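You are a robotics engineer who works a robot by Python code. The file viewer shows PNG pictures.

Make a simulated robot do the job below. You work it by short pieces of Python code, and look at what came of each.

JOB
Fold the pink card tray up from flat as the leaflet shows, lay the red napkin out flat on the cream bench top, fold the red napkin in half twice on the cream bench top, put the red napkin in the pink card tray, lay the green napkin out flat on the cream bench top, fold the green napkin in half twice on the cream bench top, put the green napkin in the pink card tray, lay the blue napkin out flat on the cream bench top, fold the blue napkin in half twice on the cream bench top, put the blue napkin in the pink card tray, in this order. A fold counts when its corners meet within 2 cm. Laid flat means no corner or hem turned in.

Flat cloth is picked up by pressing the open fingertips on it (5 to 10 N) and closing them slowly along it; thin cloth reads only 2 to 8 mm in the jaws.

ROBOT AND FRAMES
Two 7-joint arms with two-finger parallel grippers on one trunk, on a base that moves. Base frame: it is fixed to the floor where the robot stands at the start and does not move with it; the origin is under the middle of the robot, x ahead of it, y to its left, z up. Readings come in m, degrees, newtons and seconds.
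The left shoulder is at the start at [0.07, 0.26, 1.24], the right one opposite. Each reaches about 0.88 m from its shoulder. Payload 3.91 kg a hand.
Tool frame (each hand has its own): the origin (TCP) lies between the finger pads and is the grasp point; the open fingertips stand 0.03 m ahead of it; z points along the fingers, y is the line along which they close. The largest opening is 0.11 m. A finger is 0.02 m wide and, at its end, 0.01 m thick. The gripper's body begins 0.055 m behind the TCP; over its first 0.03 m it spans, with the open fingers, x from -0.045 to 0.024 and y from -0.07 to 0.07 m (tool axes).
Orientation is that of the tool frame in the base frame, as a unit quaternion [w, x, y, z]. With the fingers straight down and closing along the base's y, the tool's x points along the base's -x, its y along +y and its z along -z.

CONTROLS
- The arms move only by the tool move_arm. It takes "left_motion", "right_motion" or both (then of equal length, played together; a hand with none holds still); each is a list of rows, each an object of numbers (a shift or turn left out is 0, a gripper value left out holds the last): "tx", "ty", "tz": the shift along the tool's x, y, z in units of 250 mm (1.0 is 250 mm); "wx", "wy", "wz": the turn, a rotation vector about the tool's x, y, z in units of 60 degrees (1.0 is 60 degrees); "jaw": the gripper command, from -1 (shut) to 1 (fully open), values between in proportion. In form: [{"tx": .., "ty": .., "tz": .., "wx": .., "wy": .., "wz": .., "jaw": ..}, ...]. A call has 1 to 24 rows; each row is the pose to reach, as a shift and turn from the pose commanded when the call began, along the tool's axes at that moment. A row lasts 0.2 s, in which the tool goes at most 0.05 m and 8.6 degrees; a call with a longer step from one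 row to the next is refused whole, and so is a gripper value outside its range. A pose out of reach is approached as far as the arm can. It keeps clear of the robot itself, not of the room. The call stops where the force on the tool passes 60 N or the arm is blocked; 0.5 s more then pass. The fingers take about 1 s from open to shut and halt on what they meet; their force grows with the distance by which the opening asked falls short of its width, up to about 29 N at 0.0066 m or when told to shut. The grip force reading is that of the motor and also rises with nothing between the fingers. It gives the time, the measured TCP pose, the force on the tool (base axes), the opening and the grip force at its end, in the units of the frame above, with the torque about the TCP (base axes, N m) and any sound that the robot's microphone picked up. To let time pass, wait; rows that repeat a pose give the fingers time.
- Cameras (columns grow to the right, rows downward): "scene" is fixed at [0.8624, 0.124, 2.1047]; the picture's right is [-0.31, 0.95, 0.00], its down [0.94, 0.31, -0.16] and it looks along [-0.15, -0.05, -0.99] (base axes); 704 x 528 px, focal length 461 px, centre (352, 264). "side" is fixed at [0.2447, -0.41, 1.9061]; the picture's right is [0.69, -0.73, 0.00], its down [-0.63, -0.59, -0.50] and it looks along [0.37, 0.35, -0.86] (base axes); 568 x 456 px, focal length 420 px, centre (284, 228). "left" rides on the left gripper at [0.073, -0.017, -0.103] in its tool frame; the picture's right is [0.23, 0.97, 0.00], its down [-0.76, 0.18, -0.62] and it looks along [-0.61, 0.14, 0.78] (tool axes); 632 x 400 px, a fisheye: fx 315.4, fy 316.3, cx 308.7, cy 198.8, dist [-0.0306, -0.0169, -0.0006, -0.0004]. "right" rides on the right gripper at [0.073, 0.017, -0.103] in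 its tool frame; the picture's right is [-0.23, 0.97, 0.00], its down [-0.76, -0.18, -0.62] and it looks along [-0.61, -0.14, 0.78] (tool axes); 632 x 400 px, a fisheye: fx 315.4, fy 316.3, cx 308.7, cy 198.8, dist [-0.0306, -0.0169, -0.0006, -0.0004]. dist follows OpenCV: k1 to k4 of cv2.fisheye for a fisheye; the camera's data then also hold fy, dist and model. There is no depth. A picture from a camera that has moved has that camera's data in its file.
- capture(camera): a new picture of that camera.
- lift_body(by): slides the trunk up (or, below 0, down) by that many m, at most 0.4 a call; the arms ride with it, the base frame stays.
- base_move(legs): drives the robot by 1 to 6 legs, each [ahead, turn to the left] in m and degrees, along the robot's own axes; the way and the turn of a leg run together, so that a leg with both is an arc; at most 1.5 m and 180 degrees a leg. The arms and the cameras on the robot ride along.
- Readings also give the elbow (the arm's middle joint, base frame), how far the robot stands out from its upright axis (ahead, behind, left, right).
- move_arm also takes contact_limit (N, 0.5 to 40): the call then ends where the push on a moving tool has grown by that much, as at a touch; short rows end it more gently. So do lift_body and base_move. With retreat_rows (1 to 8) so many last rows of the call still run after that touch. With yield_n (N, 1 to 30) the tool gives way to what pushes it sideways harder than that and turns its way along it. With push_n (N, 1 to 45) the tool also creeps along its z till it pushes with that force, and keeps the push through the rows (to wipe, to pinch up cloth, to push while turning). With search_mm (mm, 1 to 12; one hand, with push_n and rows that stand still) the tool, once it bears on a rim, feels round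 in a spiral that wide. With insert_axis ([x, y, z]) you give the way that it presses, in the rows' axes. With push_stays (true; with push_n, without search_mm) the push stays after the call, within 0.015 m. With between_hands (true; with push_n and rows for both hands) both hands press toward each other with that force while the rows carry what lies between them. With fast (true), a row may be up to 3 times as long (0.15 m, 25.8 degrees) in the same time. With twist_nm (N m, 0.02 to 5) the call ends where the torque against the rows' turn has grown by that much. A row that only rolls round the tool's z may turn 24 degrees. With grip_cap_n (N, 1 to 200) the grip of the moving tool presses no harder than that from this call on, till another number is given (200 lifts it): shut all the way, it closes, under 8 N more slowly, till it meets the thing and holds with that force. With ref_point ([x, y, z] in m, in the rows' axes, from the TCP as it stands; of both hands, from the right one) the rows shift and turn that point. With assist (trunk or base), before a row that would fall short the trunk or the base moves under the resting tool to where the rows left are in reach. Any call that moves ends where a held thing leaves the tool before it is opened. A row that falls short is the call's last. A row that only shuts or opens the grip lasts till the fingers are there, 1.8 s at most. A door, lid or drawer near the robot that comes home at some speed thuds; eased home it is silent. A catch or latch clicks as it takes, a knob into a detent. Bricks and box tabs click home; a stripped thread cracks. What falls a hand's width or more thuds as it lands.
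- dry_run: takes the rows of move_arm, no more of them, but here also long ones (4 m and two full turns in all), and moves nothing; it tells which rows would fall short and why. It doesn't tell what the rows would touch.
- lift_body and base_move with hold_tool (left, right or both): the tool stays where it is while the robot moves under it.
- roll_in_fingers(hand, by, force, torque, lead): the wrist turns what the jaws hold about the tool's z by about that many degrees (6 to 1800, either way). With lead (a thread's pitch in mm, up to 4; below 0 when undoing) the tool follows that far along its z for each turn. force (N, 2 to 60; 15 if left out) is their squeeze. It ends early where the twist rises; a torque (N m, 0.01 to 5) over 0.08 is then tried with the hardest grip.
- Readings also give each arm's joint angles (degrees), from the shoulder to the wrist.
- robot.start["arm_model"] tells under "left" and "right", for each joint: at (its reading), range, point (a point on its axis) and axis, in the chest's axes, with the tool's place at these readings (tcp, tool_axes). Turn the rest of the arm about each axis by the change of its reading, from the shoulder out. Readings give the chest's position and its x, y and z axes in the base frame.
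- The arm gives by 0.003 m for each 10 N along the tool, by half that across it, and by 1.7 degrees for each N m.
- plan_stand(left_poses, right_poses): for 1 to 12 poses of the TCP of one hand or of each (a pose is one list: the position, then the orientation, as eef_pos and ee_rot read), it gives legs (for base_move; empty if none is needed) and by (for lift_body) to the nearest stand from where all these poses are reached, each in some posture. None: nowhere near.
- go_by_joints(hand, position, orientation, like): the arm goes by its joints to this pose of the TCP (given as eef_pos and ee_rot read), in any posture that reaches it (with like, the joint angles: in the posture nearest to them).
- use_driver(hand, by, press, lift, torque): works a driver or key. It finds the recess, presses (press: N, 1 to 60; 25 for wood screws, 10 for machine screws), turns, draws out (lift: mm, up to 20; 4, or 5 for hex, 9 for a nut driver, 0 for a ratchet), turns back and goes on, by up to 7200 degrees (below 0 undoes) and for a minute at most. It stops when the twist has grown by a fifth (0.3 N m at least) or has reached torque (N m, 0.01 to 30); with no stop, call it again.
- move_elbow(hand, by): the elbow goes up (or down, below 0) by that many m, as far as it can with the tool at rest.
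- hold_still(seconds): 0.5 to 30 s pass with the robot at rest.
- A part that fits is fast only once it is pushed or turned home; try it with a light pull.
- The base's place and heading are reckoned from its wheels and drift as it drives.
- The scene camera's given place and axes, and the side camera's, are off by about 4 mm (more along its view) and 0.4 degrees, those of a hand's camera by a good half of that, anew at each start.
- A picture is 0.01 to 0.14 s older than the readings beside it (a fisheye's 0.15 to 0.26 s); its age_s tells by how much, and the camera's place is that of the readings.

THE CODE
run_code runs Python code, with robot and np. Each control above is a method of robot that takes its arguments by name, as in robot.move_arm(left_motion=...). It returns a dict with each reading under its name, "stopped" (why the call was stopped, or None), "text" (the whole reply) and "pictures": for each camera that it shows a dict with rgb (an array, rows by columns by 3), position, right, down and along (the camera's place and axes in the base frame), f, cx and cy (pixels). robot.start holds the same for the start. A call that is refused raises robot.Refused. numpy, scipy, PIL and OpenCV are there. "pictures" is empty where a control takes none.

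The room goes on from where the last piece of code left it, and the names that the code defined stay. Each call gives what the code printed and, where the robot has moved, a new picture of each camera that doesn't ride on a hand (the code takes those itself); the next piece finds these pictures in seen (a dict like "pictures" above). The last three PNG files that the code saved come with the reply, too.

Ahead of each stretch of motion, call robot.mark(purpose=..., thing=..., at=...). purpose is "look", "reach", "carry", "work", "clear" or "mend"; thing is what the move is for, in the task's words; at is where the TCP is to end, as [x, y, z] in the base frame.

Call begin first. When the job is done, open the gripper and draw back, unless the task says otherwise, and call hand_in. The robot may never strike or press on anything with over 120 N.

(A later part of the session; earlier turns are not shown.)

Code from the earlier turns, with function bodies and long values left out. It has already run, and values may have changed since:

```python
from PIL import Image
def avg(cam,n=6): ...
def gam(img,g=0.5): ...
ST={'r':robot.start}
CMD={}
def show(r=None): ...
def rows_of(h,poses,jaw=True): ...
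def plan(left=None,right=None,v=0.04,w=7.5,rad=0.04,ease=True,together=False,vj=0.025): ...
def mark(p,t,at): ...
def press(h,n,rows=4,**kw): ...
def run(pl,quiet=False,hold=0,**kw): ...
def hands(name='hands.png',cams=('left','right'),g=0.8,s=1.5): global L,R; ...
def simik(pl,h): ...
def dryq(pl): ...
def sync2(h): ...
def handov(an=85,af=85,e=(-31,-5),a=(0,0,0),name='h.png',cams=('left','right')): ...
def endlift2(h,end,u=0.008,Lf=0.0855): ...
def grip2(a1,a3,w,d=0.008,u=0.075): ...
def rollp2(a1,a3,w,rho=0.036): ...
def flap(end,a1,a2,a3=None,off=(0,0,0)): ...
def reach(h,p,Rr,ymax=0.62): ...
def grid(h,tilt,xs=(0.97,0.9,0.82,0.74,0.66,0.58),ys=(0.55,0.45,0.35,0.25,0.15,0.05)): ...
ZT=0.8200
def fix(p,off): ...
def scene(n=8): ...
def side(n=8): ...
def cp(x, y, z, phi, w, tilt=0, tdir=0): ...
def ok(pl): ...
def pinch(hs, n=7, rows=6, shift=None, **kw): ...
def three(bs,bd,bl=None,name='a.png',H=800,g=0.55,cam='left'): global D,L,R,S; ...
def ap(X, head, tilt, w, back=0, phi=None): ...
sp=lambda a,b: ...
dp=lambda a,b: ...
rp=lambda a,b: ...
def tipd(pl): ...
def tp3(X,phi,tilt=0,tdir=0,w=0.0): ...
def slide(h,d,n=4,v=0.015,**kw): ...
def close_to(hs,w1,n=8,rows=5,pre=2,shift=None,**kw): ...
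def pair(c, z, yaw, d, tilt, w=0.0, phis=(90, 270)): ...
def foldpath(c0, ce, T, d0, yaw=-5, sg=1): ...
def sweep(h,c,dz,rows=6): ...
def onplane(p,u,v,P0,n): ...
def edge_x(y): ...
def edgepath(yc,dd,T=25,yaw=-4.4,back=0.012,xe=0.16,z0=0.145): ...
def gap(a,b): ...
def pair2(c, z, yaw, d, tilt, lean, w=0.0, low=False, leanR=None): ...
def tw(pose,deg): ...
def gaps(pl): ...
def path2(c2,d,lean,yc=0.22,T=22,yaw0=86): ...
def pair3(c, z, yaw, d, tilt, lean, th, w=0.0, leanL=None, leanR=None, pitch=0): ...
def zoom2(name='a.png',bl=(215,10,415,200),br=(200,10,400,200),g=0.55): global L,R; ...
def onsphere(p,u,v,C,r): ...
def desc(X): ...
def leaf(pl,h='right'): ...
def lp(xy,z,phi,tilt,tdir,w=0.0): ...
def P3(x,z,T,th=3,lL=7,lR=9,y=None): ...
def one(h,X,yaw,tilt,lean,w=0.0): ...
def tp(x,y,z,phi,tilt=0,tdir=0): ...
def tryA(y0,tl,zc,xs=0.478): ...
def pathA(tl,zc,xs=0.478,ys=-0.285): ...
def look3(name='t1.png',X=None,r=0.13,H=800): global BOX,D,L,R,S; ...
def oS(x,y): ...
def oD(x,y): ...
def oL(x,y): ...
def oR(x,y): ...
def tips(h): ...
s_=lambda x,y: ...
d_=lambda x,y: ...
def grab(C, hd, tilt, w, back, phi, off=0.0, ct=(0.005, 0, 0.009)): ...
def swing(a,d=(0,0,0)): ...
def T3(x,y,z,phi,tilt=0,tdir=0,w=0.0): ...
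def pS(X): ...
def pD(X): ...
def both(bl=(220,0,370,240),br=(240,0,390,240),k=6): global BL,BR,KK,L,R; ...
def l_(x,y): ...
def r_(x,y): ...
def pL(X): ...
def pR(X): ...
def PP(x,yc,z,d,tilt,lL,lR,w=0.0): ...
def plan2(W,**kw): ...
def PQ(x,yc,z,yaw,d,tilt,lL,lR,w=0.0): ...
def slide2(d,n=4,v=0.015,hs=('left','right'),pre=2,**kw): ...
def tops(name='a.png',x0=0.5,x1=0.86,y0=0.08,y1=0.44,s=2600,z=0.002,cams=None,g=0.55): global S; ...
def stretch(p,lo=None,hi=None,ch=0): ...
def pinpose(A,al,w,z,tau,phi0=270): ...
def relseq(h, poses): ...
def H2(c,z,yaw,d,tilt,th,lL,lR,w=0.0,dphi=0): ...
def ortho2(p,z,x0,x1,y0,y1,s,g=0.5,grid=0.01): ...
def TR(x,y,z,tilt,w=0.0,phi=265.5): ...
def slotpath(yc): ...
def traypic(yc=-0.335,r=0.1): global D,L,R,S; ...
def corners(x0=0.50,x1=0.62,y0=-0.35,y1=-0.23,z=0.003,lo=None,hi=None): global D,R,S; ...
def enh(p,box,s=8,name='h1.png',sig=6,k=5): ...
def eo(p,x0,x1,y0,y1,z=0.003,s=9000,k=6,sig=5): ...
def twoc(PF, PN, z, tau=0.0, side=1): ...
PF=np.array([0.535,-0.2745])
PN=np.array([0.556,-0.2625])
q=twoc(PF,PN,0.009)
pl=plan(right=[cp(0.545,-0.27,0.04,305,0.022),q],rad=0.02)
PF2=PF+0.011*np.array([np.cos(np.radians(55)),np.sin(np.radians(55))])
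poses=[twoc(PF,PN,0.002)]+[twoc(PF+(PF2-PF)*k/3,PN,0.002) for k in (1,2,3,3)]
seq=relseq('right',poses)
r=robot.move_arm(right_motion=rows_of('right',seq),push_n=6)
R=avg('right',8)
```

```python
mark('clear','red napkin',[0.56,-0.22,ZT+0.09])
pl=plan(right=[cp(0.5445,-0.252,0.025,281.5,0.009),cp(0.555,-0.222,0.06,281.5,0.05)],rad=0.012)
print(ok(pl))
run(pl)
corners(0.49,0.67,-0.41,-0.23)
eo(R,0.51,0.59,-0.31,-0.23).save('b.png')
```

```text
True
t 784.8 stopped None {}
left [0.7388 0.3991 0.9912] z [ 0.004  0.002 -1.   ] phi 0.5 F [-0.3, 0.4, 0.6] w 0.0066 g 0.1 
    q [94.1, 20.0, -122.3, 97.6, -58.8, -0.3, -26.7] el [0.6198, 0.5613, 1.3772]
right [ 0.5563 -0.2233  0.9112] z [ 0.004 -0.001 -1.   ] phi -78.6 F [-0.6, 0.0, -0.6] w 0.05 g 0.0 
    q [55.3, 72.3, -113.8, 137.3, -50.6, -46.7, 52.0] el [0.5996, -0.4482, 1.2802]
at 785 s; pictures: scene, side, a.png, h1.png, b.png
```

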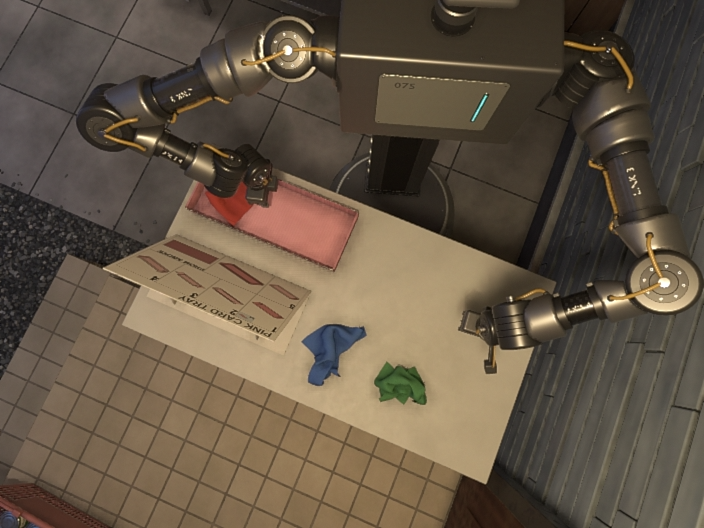

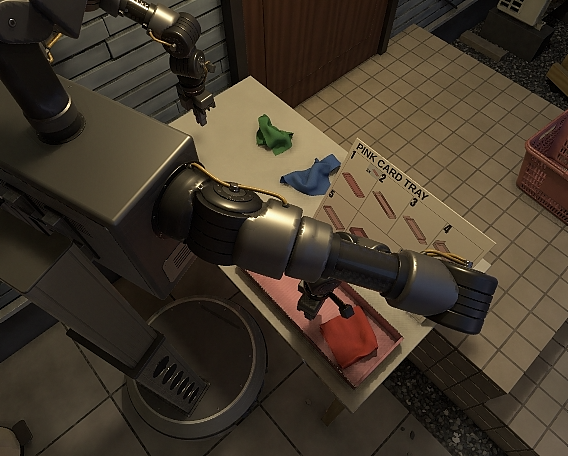

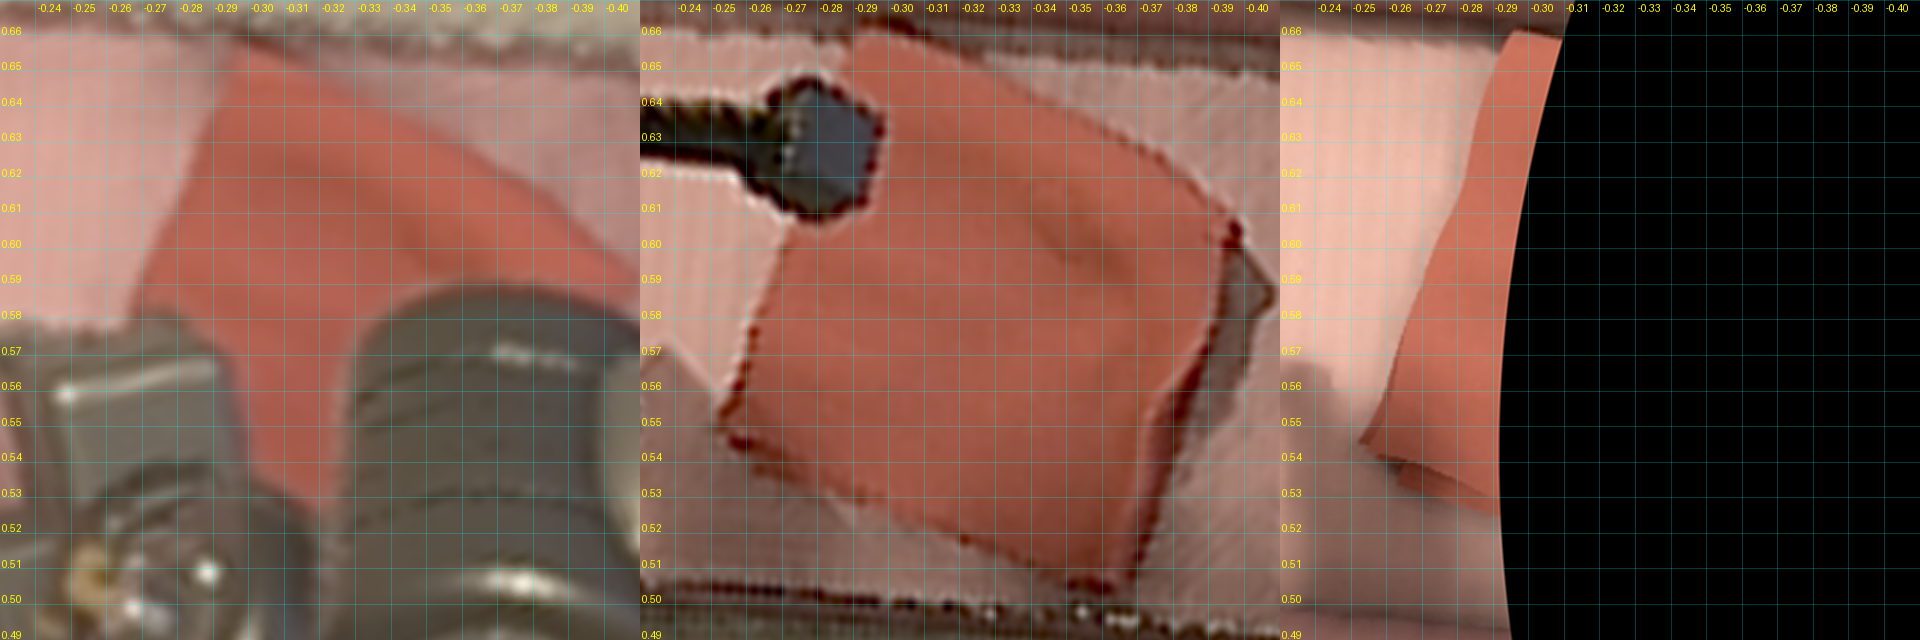

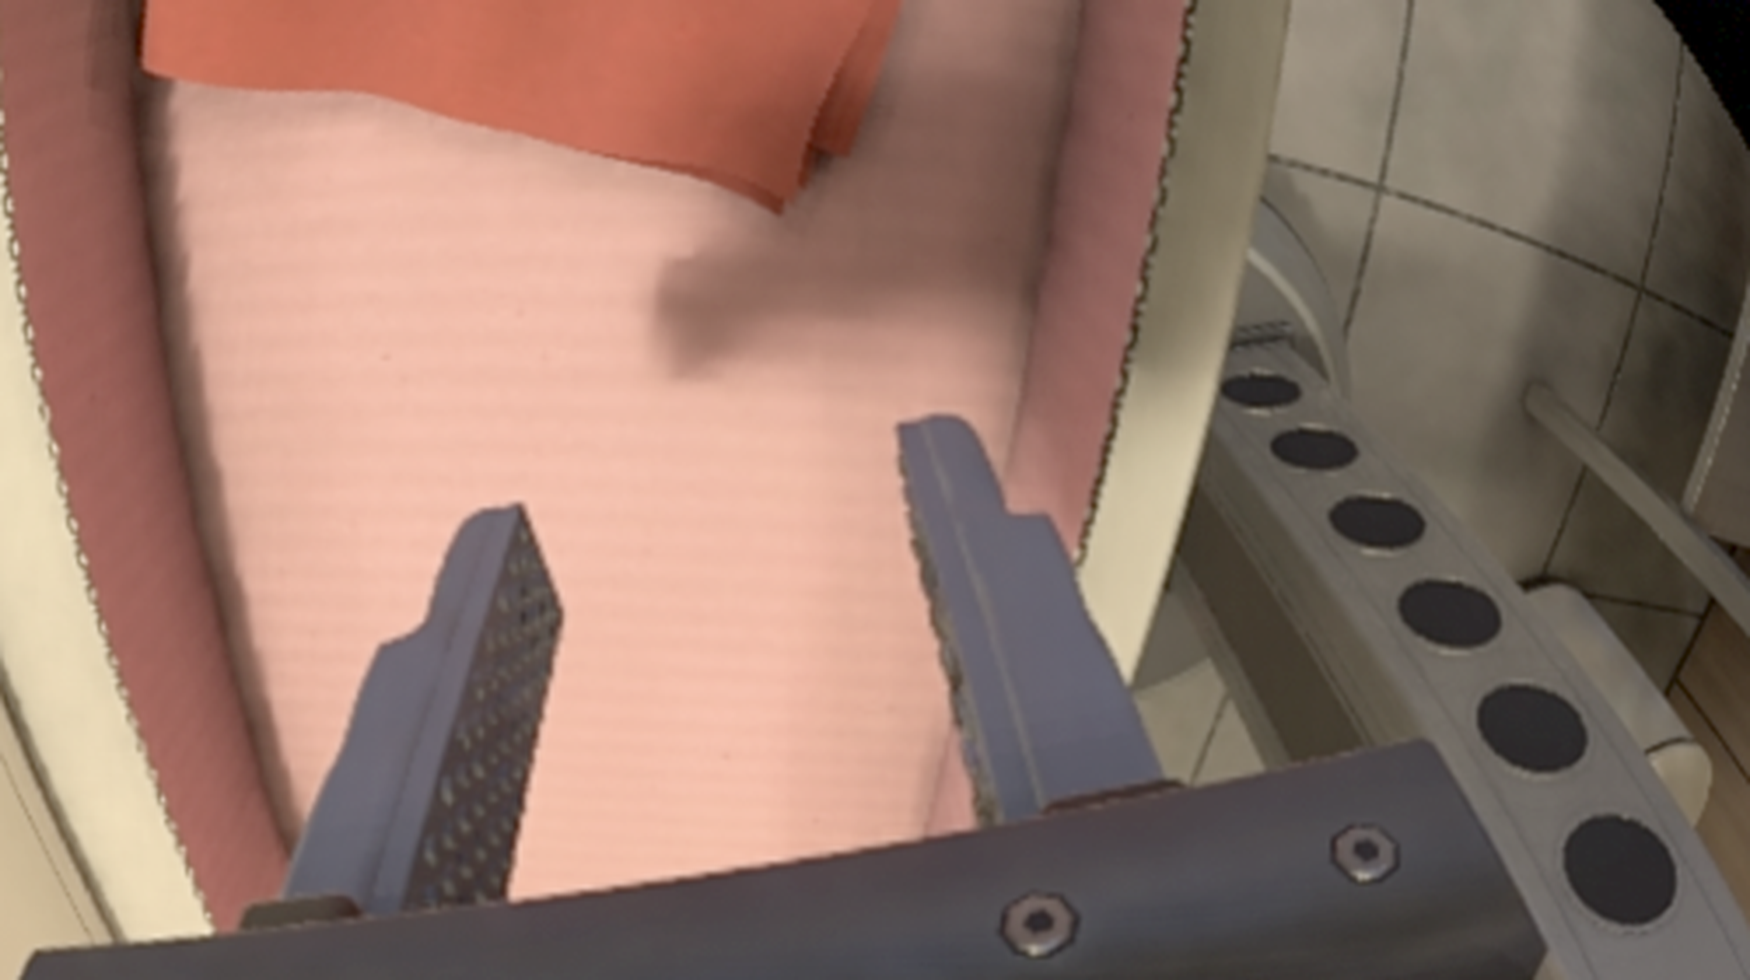

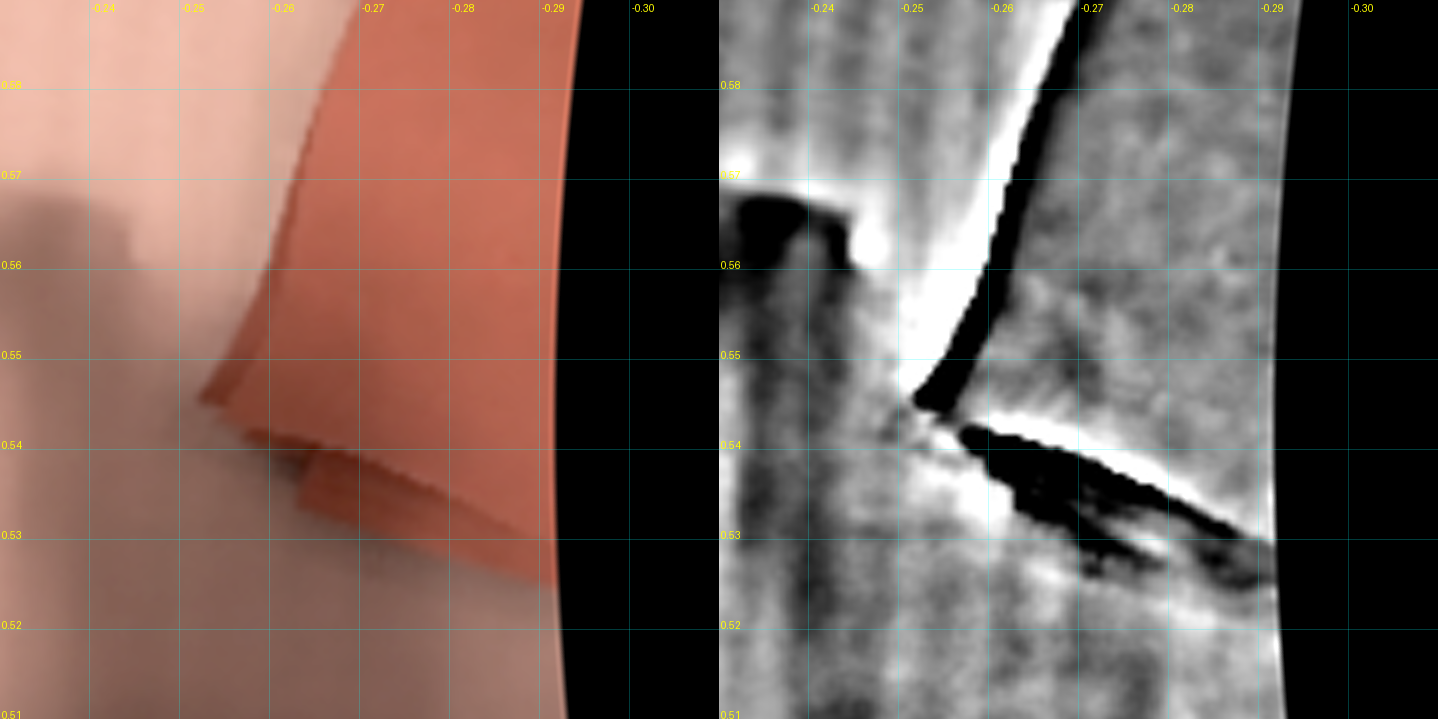

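```python
S=scene(12);D=side(12)
ims=[ortho2(p,0.01,0.78,1.03,-0.03,0.39,2300,0.55,0.02) for p in (S,D)]
im=Image.new('RGB',(sum(i.width for i in ims),ims[0].height))
for k,i in enumerate(ims): im.paste(i,(k*i.width,0))
im.save('a.png')
hands('h1.png',cams=('left',),s=2.5)
```

```text
at 785 s; pictures: a.png, h1.png
```

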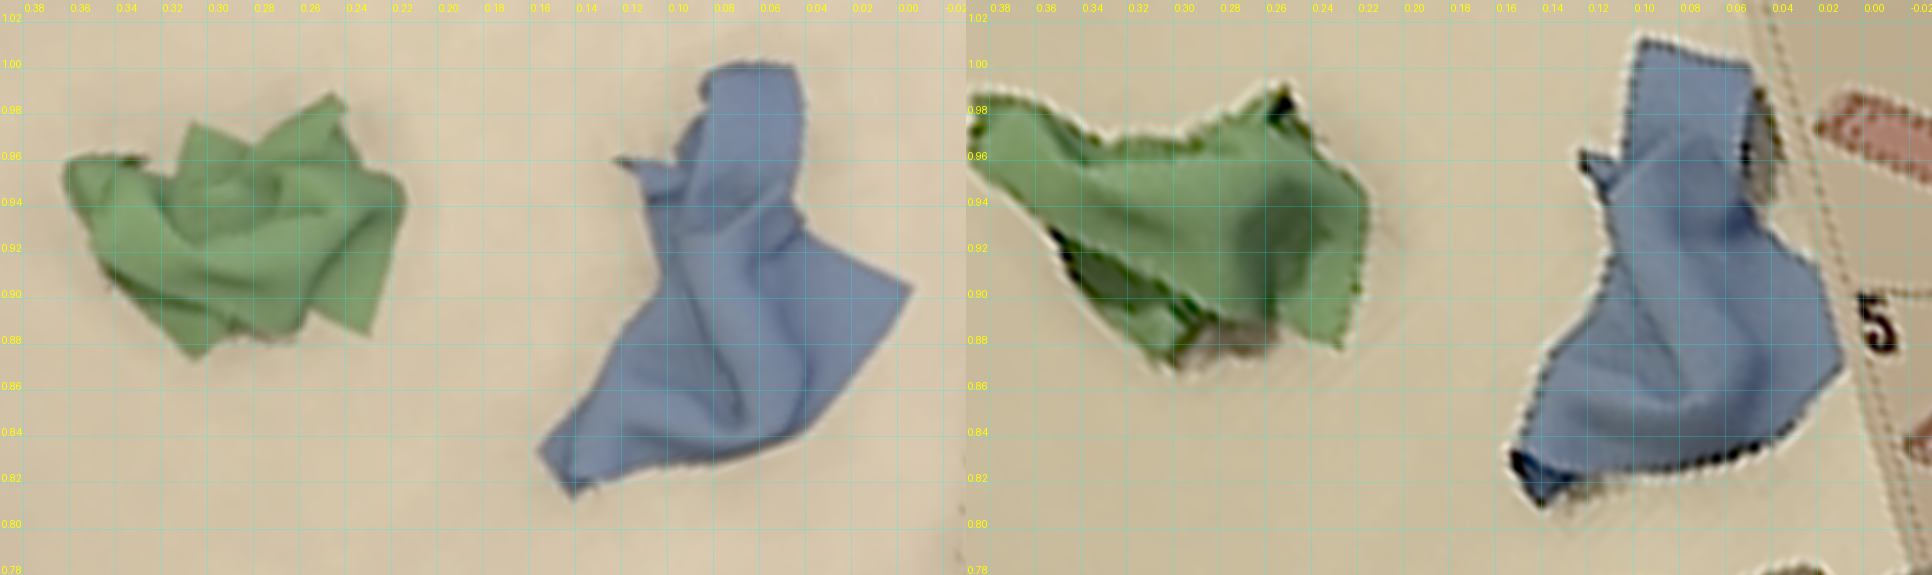

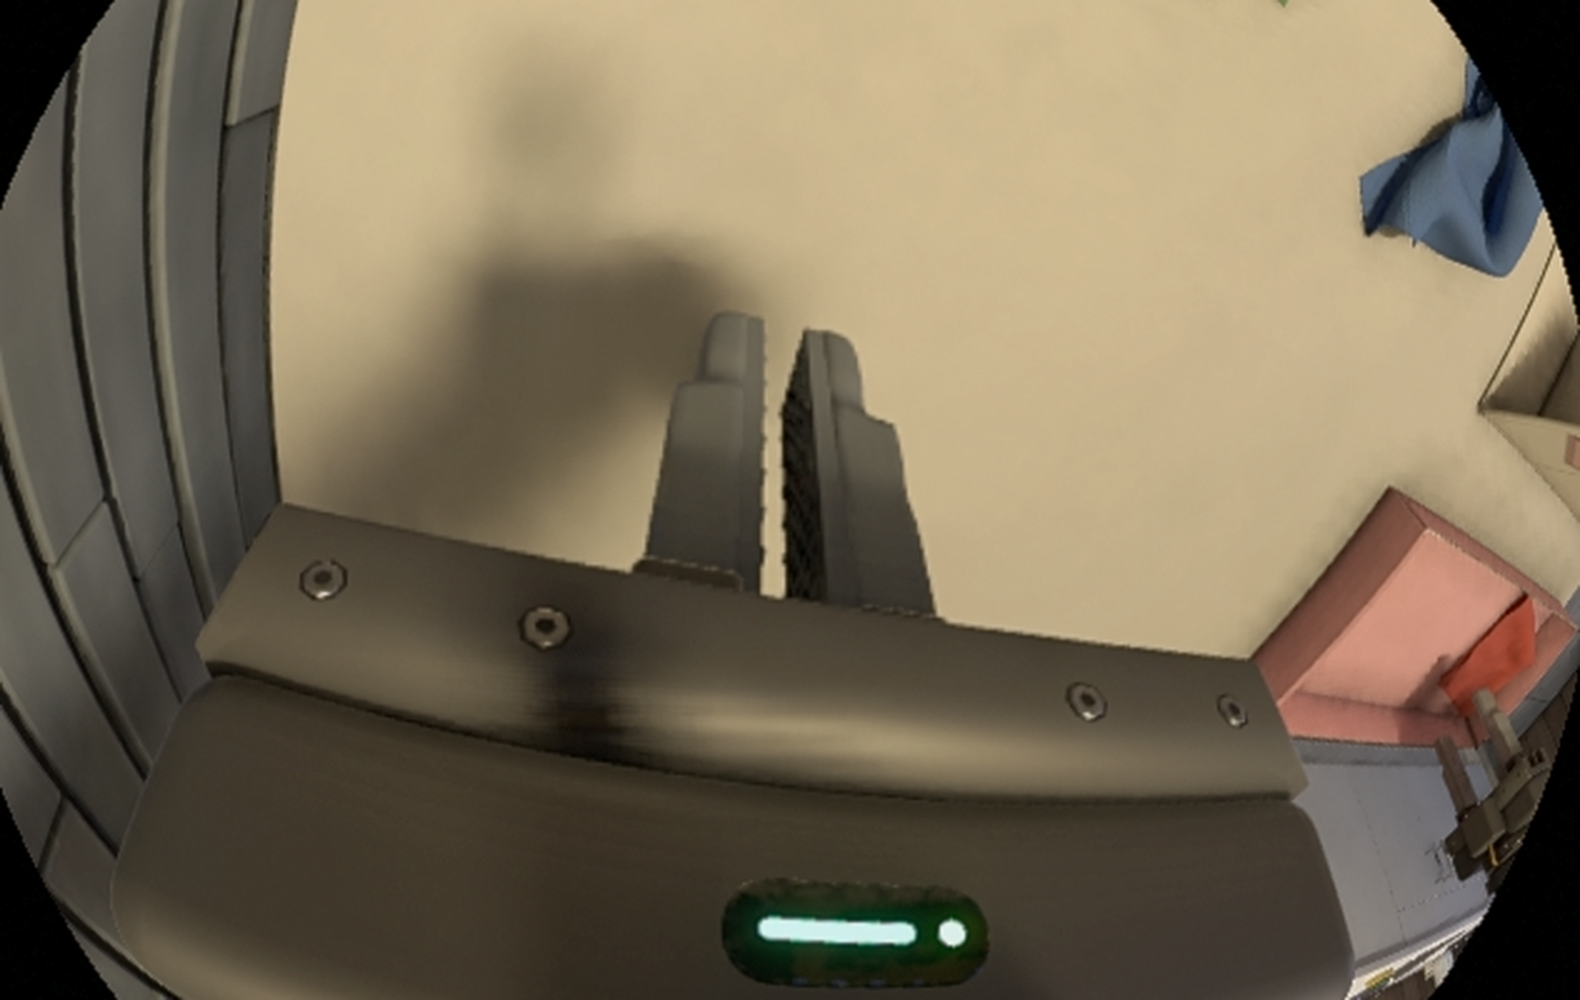

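```python
print(ST['r'].get('chest_position'),[k for k in ST['r'].keys() if 'chest' in k or 'trunk' in k])
for tilt in (10,15,20,25):
    W=[cp(0.57,-0.15,0.11,275,0.05),cp(0.70,0.12,0.14,262,0.05,tilt*0.4,75),cp(0.86,0.215,0.11,255,0.05,tilt,75),cp(0.915,0.228,0.06,255,0.05,tilt,75),cp(0.915,0.228,0.002,255,0.05,tilt,75)]
    pl=plan(right=W)
    print(tilt,dryq(pl)[:300],leaf(pl),min(gap(CMD['left'],b) for b in pl['right']))
```

```text
None ['trunk travel left (down, up)', 'chest position', 'chest axes']
10 right hand would fall short: row 3, 4 (row 3: joint 3, 4 at its end (1 is at the shoulder); short by 0.03 m and 2.0 degrees; another posture of the arm reaches the last pose; with assist the robot looks for a place from which the rows are in reach) 0.182 0.08418431668776402
15 right hand would fall short: row 3, 4 (row 3: joint 3, 4 at its end (1 is at the shoulder); short by 0.035 m and 2.0 degrees; another posture of the arm reaches the last pose; with assist the robot looks for a place from which the rows are in reach) 0.182 0.08983520939807035
20 right hand would fall short: row 3, 4 (row 3: joint 3, 4 at its end (1 is at the shoulder); short by 0.035 m and 2.0 degrees; another posture of the arm reaches the last pose; with assist the robot looks for a place from which the rows are in reach) 0.155 0.0958383860330267
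25 right hand would fall short: row 3, 4 (row 3: joint 3, 4 at its end (1 is at the shoulder); short by 0.035 m and 2.0 degrees; another posture of the arm reaches the last pose; with assist the robot looks for a place from which the rows are in reach) 0.131 0.1019037698317082
at 785 s; pictures: scene, side
```

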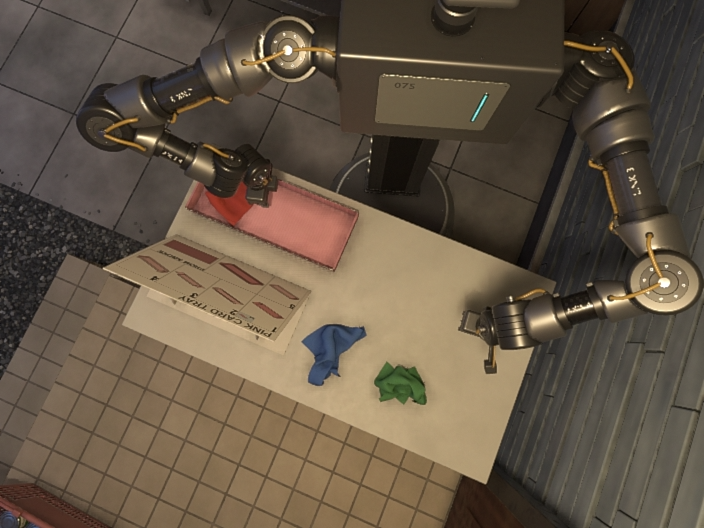

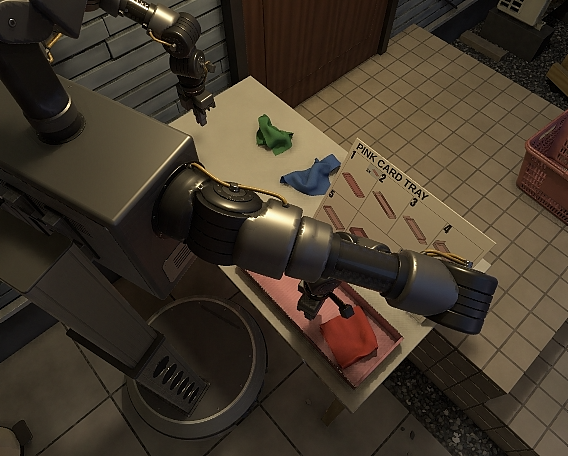

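```python
print(ST['r']['chest position'],ST['r']['trunk travel left (down, up)'])
for tilt in (0,10,15,20):
    W=[cp(0.61,-0.18,0.10,278,0.05),cp(0.68,0.0,0.13,268,0.05,tilt*0.2,75),cp(0.77,0.15,0.13,260,0.05,tilt*0.6,75),cp(0.88,0.22,0.10,255,0.05,tilt,75),cp(0.915,0.228,0.06,255,0.05,tilt,75),cp(0.915,0.228,0.002,255,0.05,tilt,75)]
    pl=plan(right=W)
    print(tilt,dryq(pl)[:300],leaf(pl),min(gap(CMD['left'],b) for b in pl['right']),simik(pl,'right')[1])
```

```text
[0.2837, 0.1055, 1.3689] [-0.881, 0.059]
0 right hand would fall short: row 17, 18, 19 (row 17: joint 3 at its end (1 is at the shoulder); short by 0.02 m and 0.0 degrees; the last pose is in reach with the trunk moved by -0.15 m; with assist the robot looks for a place from which the rows are in reach) 0.148 0.07557049219093533 [  71.  -18. -147.   15.  -16.   57.  124.]
10 every row is in reach 0.149 0.08737312023038754 [  67.  -17. -141.   14.  -40.   34.   88.]
15 every row is in reach 0.149 0.09352088215099937 [  67.   -9. -112.   23.  -48.   13.   69.]
20 every row is in reach 0.149 0.09929152921327486 [  67.   -1. -106.   36.  -44.    5.   69.]
at 785 s; pictures: scene, side
```

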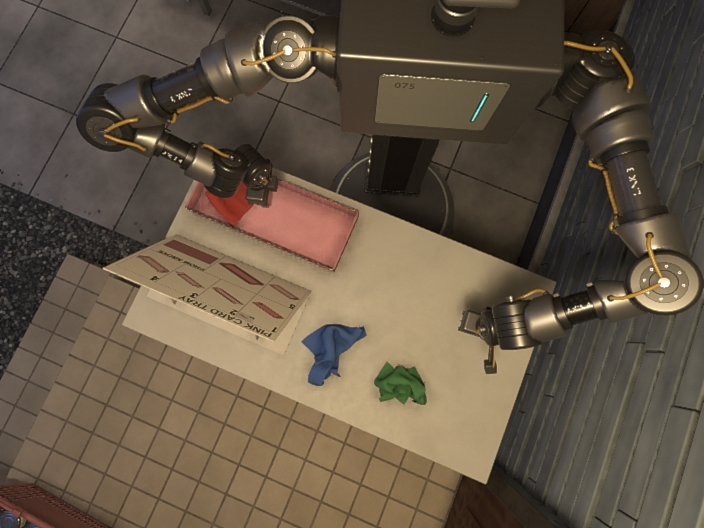

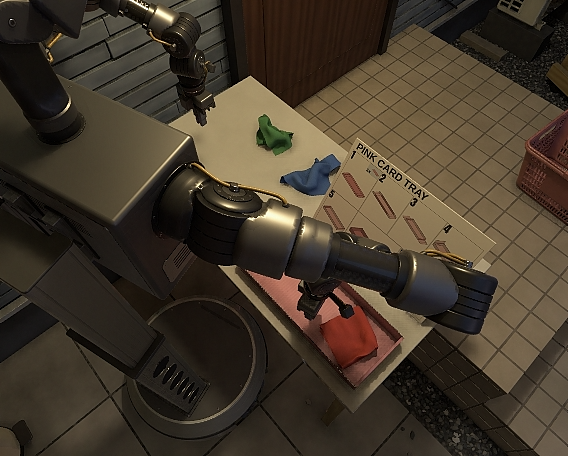

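```python
tilt=18
W=[cp(0.61,-0.18,0.10,278,0.05),cp(0.68,0.0,0.13,268,0.05,tilt*0.2,75),cp(0.77,0.15,0.13,260,0.05,tilt*0.6,75),cp(0.88,0.215,0.10,255,0.05,tilt,75),cp(0.912,0.222,0.06,255,0.05,tilt,75)]
pl=plan(right=W)
mark('reach','green napkin',[0.912,0.215,ZT+0.09])
if ok(pl): run(pl)
R=avg('right',8)
Image.fromarray(gam(R['rgb'],0.55)).crop((100,0,600,280)).resize((1750,980),Image.LANCZOS).save('h1.png')
ortho2(R,0.002,0.84,1.02,0.18,0.38,5000,0.55,0.01).save('a.png')
```

```text
t 788.9 stopped None {}
left [0.7391 0.3994 0.9908] z [ 0.004  0.002 -1.   ] phi 0.5 F [0.5, 0.7, 0.1] w 0.0066 g 0.0 
    q [93.5, 19.9, -122.5, 97.2, -58.5, -0.6, -27.0] el [0.6231, 0.5627, 1.3808]
right [0.9097 0.2129 0.9137] z [ 0.077  0.301 -0.95 ] phi -104.9 F [0.1, -0.3, -0.8] w 0.05 g 0.1 
    q [73.5, 4.4, -104.8, 51.6, -49.8, 1.1, 76.8] el [0.7634, -0.0432, 1.259]
at 789 s; pictures: scene, side, h1.png, a.png
```

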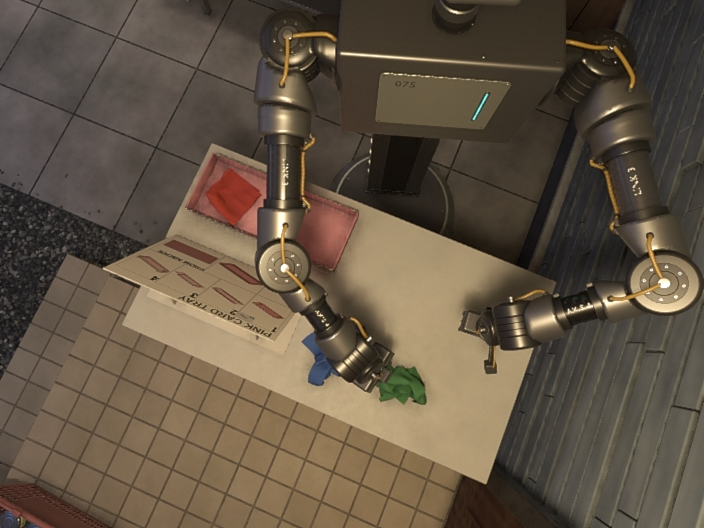

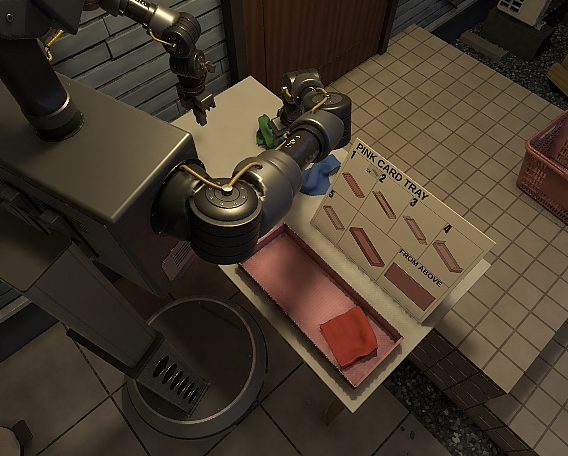

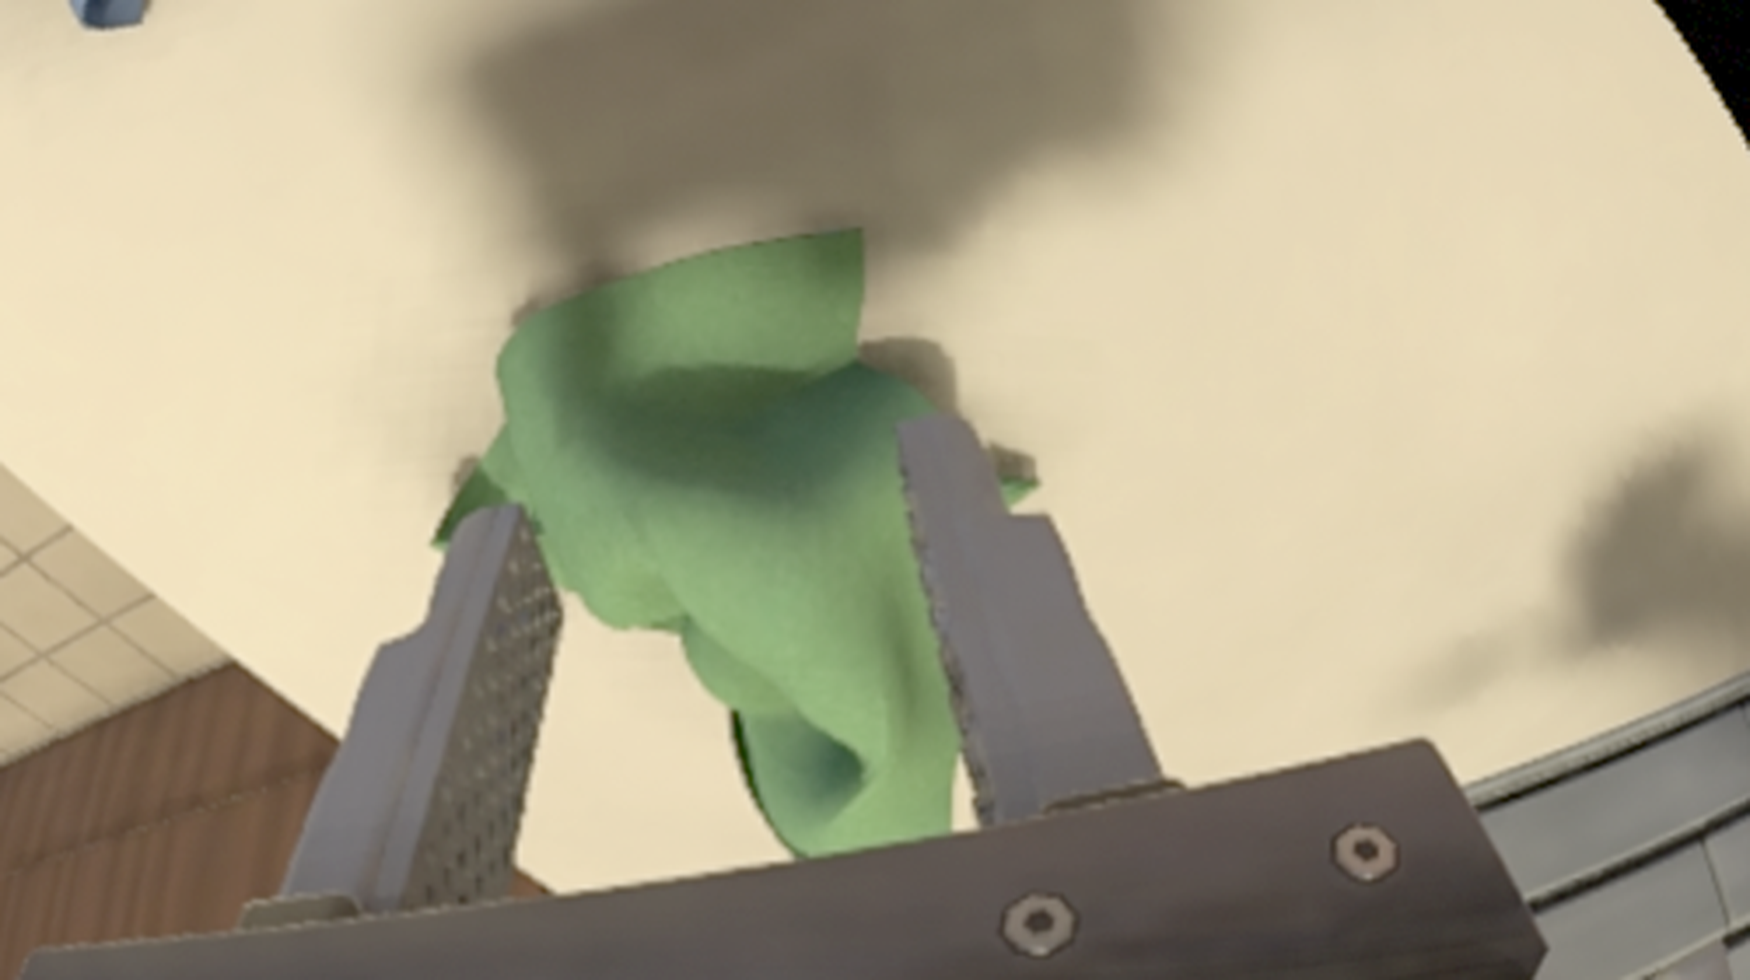

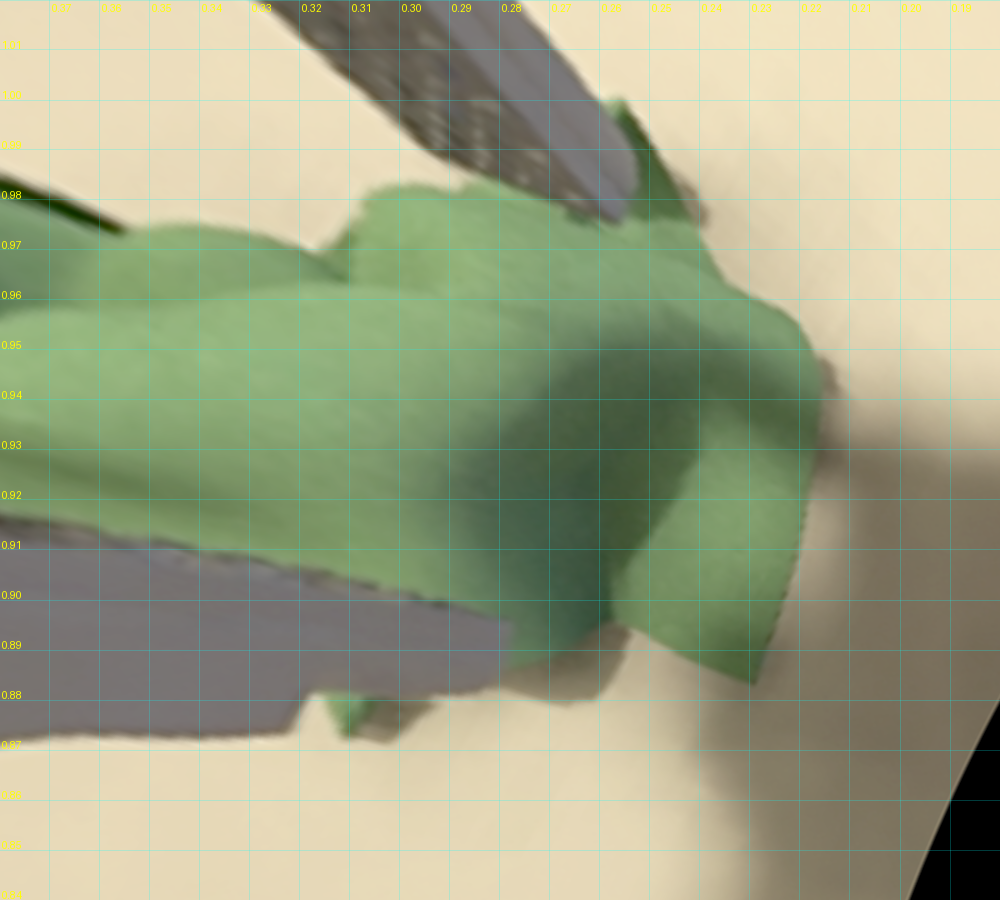

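```python
hd=-13.5;u=np.array([np.cos(np.radians(hd)),np.sin(np.radians(hd)),0]);n_=np.array([-u[1],u[0],0])
C=np.array([0.8835,0.230,0]);c=C+u*(0.005+0.0285)+n_*0.014
mark('reach','green napkin',[c[0],c[1]-0.009,ZT+0.032])
pl=plan(right=[cp(c[0],c[1]-0.002,0.025,270+hd,0.042,18,90+hd),cp(c[0],c[1],0.005,270+hd,0.042,18,90+hd)],rad=0.01)
if ok(pl):
    run(pl,quiet=True)
    pinch('right',n=7,rows=6,shift={'right':-u*0.021})
    show();print(tips('right'))
R=avg('right',6)
Image.fromarray(gam(R['rgb'],0.55)).crop((150,0,550,260)).resize((1600,1040),Image.LANCZOS).save('h1.png')
```

```text
t 792.3 stopped None {}
left [0.7387 0.3994 0.9909] z [ 0.004  0.002 -1.   ] phi 0.5 F [-0.1, 0.4, -0.2] w 0.0066 g 0.0 
    q [93.7, 19.9, -122.5, 97.3, -58.6, -0.5, -26.9] el [0.6188, 0.5618, 1.3756]
right [0.8994 0.2323 0.8526] z [ 0.076  0.303 -0.95 ] phi -103.6 F [0.0, -0.3, 7.5] w 0.0037 g 3.6 
    q [67.5, -3.9, -110.4, 35.6, -43.8, 6.8, 72.2] el [0.7325, 0.0057, 1.2218]
[0.9017 0.2414 0.8241]
at 792 s; pictures: scene, side, h1.png
```

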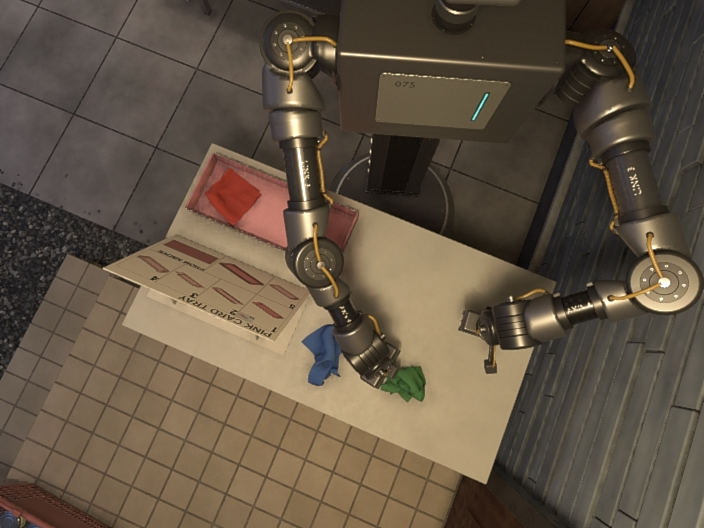

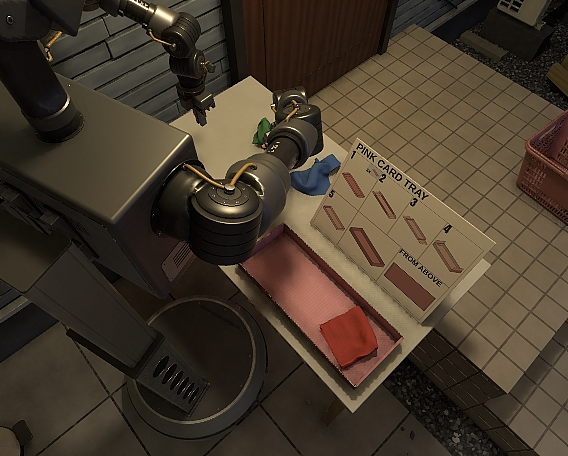

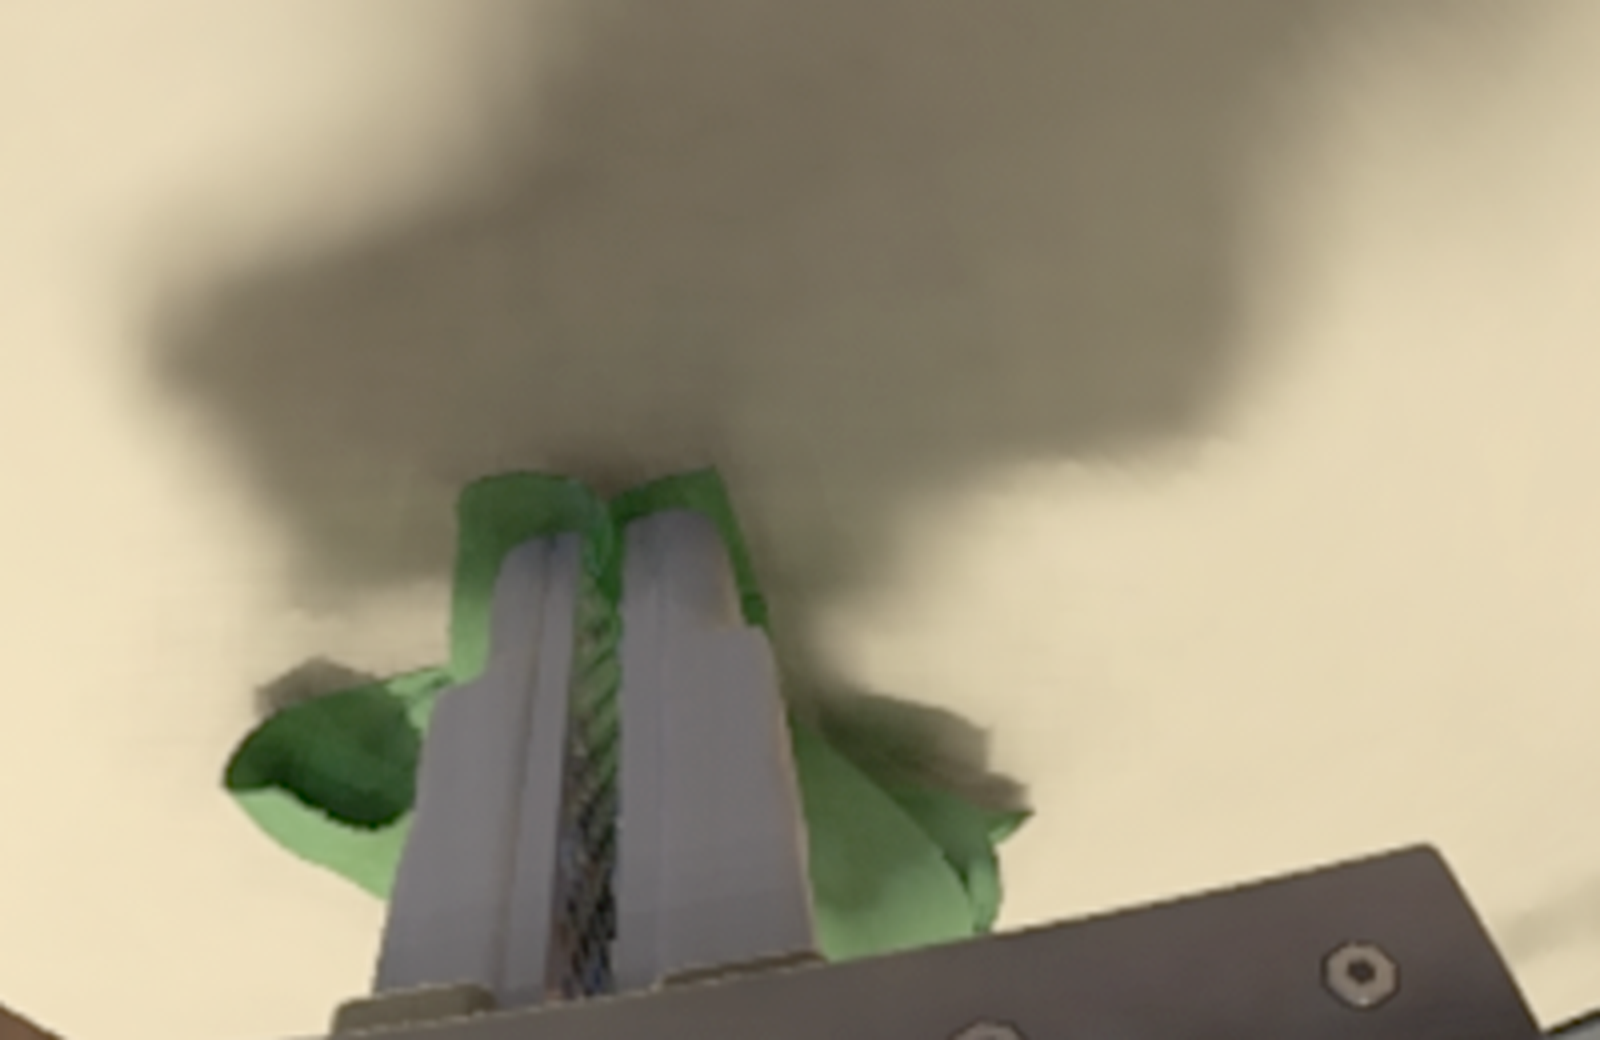

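```python
def hangplan(endR,endL):
    WR=[T3(0.895,0.243,0.07,258,18,76),T3(0.84,0.235,0.22,290,14,60),T3(0.76,0.21,0.36,330,10,70),endR]
    p0=CMD['left']
    WL=[T3(0.735,0.40,0.145,12,3,-92,0.02),T3(0.725,0.39,0.16,45,15,-92,0.03),T3(0.72,0.36,0.18,75,35,-92,0.04),endL]
    return plan(left=WL,right=WR,together=True,v=0.035)
endR=T3(0.725,0.075,0.385,356,12,86);endL=ap(np.array([0.72,0.27,ZT+0.19]),-92,58,0.045,phi=88)
pl=hangplan(endR,endL)
print(dryq(pl),simik(pl,'left')[0],gaps(pl),leaf(pl),len(pl['left']),simik(pl,'right')[1])
```

```text
every row is in reach [0.57 0.57 0.58 0.59 0.6  0.61 0.62 0.63 0.63 0.64 0.65 0.65 0.66 0.66 0.65 0.65 0.65 0.65] 0.087 0.173 18 [115.  31. -97. 130. -70.  15.  30.]
at 792 s; pictures: scene, side
```

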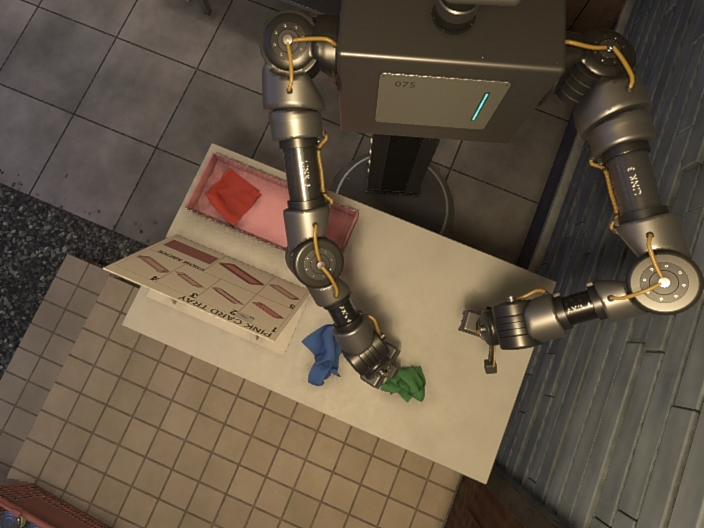

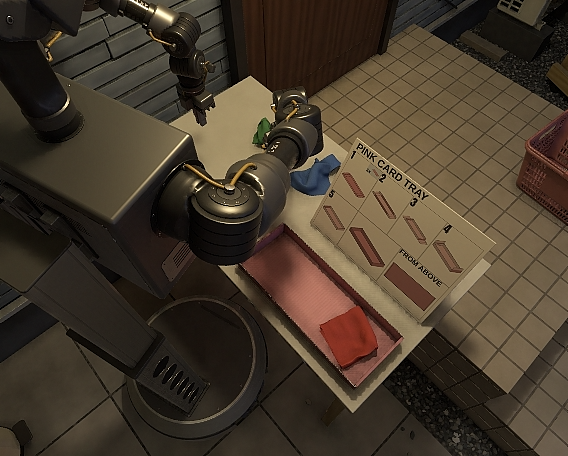

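```python
for hd in (-92,-75,-60):
  for tl in (45,60,70):
    out=[]
    for (x,y) in ((0.72,0.22),(0.72,0.18),(0.72,0.12),(0.76,0.22),(0.76,0.12)):
        e=ap(np.array([x,y,ZT+0.19]),hd,tl,0.045,phi=hd+180)
        p=plan(left=[T3(0.74,0.32,0.16,50,10,hd,0.03),e])
        s,q=simik(p,'left');out.append((float(s.max()),float(s[-1])))
    print(hd,tl,out)
```

```text
-92 45 [(0.61, 0.61), (0.58, 0.58), (0.56, 0.53), (0.59, 0.59), (0.56, 0.52)]
-92 60 [(0.62, 0.62), (0.6, 0.6), (0.57, 0.56), (0.6, 0.6), (0.56, 0.54)]
-92 70 [(0.62, 0.62), (0.6, 0.6), (0.58, 0.56), (0.6, 0.6), (0.56, 0.54)]
-75 45 [(0.63, 0.63), (0.6, 0.6), (0.56, 0.55), (0.61, 0.61), (0.56, 0.54)]
-75 60 [(0.65, 0.65), (0.62, 0.62), (0.59, 0.58), (0.63, 0.63), (0.58, 0.56)]
-75 70 [(0.65, 0.65), (0.63, 0.62), (0.6, 0.58), (0.63, 0.63), (0.59, 0.57)]
-60 45 [(0.63, 0.63), (0.6, 0.6), (0.57, 0.54), (0.62, 0.62), (0.56, 0.54)]
-60 60 [(0.65, 0.65), (0.63, 0.62), (0.6, 0.58), (0.64, 0.64), (0.59, 0.57)]
-60 70 [(0.66, 0.65), (0.64, 0.63), (0.61, 0.58), (0.64, 0.64), (0.6, 0.57)]
at 792 s; pictures: none, as the robot has not moved
```

```python
WR=[T3(0.895,0.243,0.07,258,18,76),T3(0.84,0.235,0.22,290,14,60),T3(0.765,0.195,0.36,328,10,70),T3(0.735,0.115,0.385,345,11,80),T3(0.725,0.06,0.385,356,12,86)]
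WL=[T3(0.742,0.398,0.143,10,0,-92,0.015),T3(0.745,0.385,0.15,40,0,-92,0.025),T3(0.748,0.345,0.16,68,8,-92,0.035),ap(np.array([0.745,0.265,ZT+0.18]),-92,33,0.045,phi=84),ap(np.array([0.738,0.205,ZT+0.19]),-92,58,0.045,phi=88)]
pl=plan(left=WL,right=WR,together=True,v=0.035)
pl={h:[tuple(CMD[h])]*2+pl[h] for h in pl}
print(simik(pl,'left')[0],gaps(pl),leaf(pl),len(pl['left']))
mark('carry','green napkin',[0.725,0.054,ZT+0.414])
if ok(pl): run(pl,hold=0)
look3('t1.png',np.array([0.725,0.07,ZT+0.22]),0.2)
```

```text
[0.56 0.56 0.56 0.56 0.56 0.56 0.56 0.56 0.56 0.56 0.56 0.56 0.56 0.56 0.57 0.58 0.59 0.59 0.6  0.6  0.6  0.6  0.6 ] 0.051 0.173 23
t 797.4 stopped None {}
left [0.7391 0.2307 1.0246] z [-0.024 -0.847 -0.532] phi 88.5 F [-0.6, 0.2, 0.0] w 0.0452 g 0.0 
    q [66.7, 29.4, -90.2, 92.7, -37.9, 21.1, 46.4] el [0.5611, 0.6022, 1.2324]
right [0.7233 0.0525 1.2349] z [ 0.012  0.203 -0.979] phi -3.6 F [-0.7, 1.1, 0.1] w 0.0037 g 3.4 
    q [118.8, 33.1, -100.8, 131.6, -66.8, 15.9, 29.2] el [0.743, -0.2356, 1.5295]
at 799 s; pictures: scene, side, t1.png, h1.png
```

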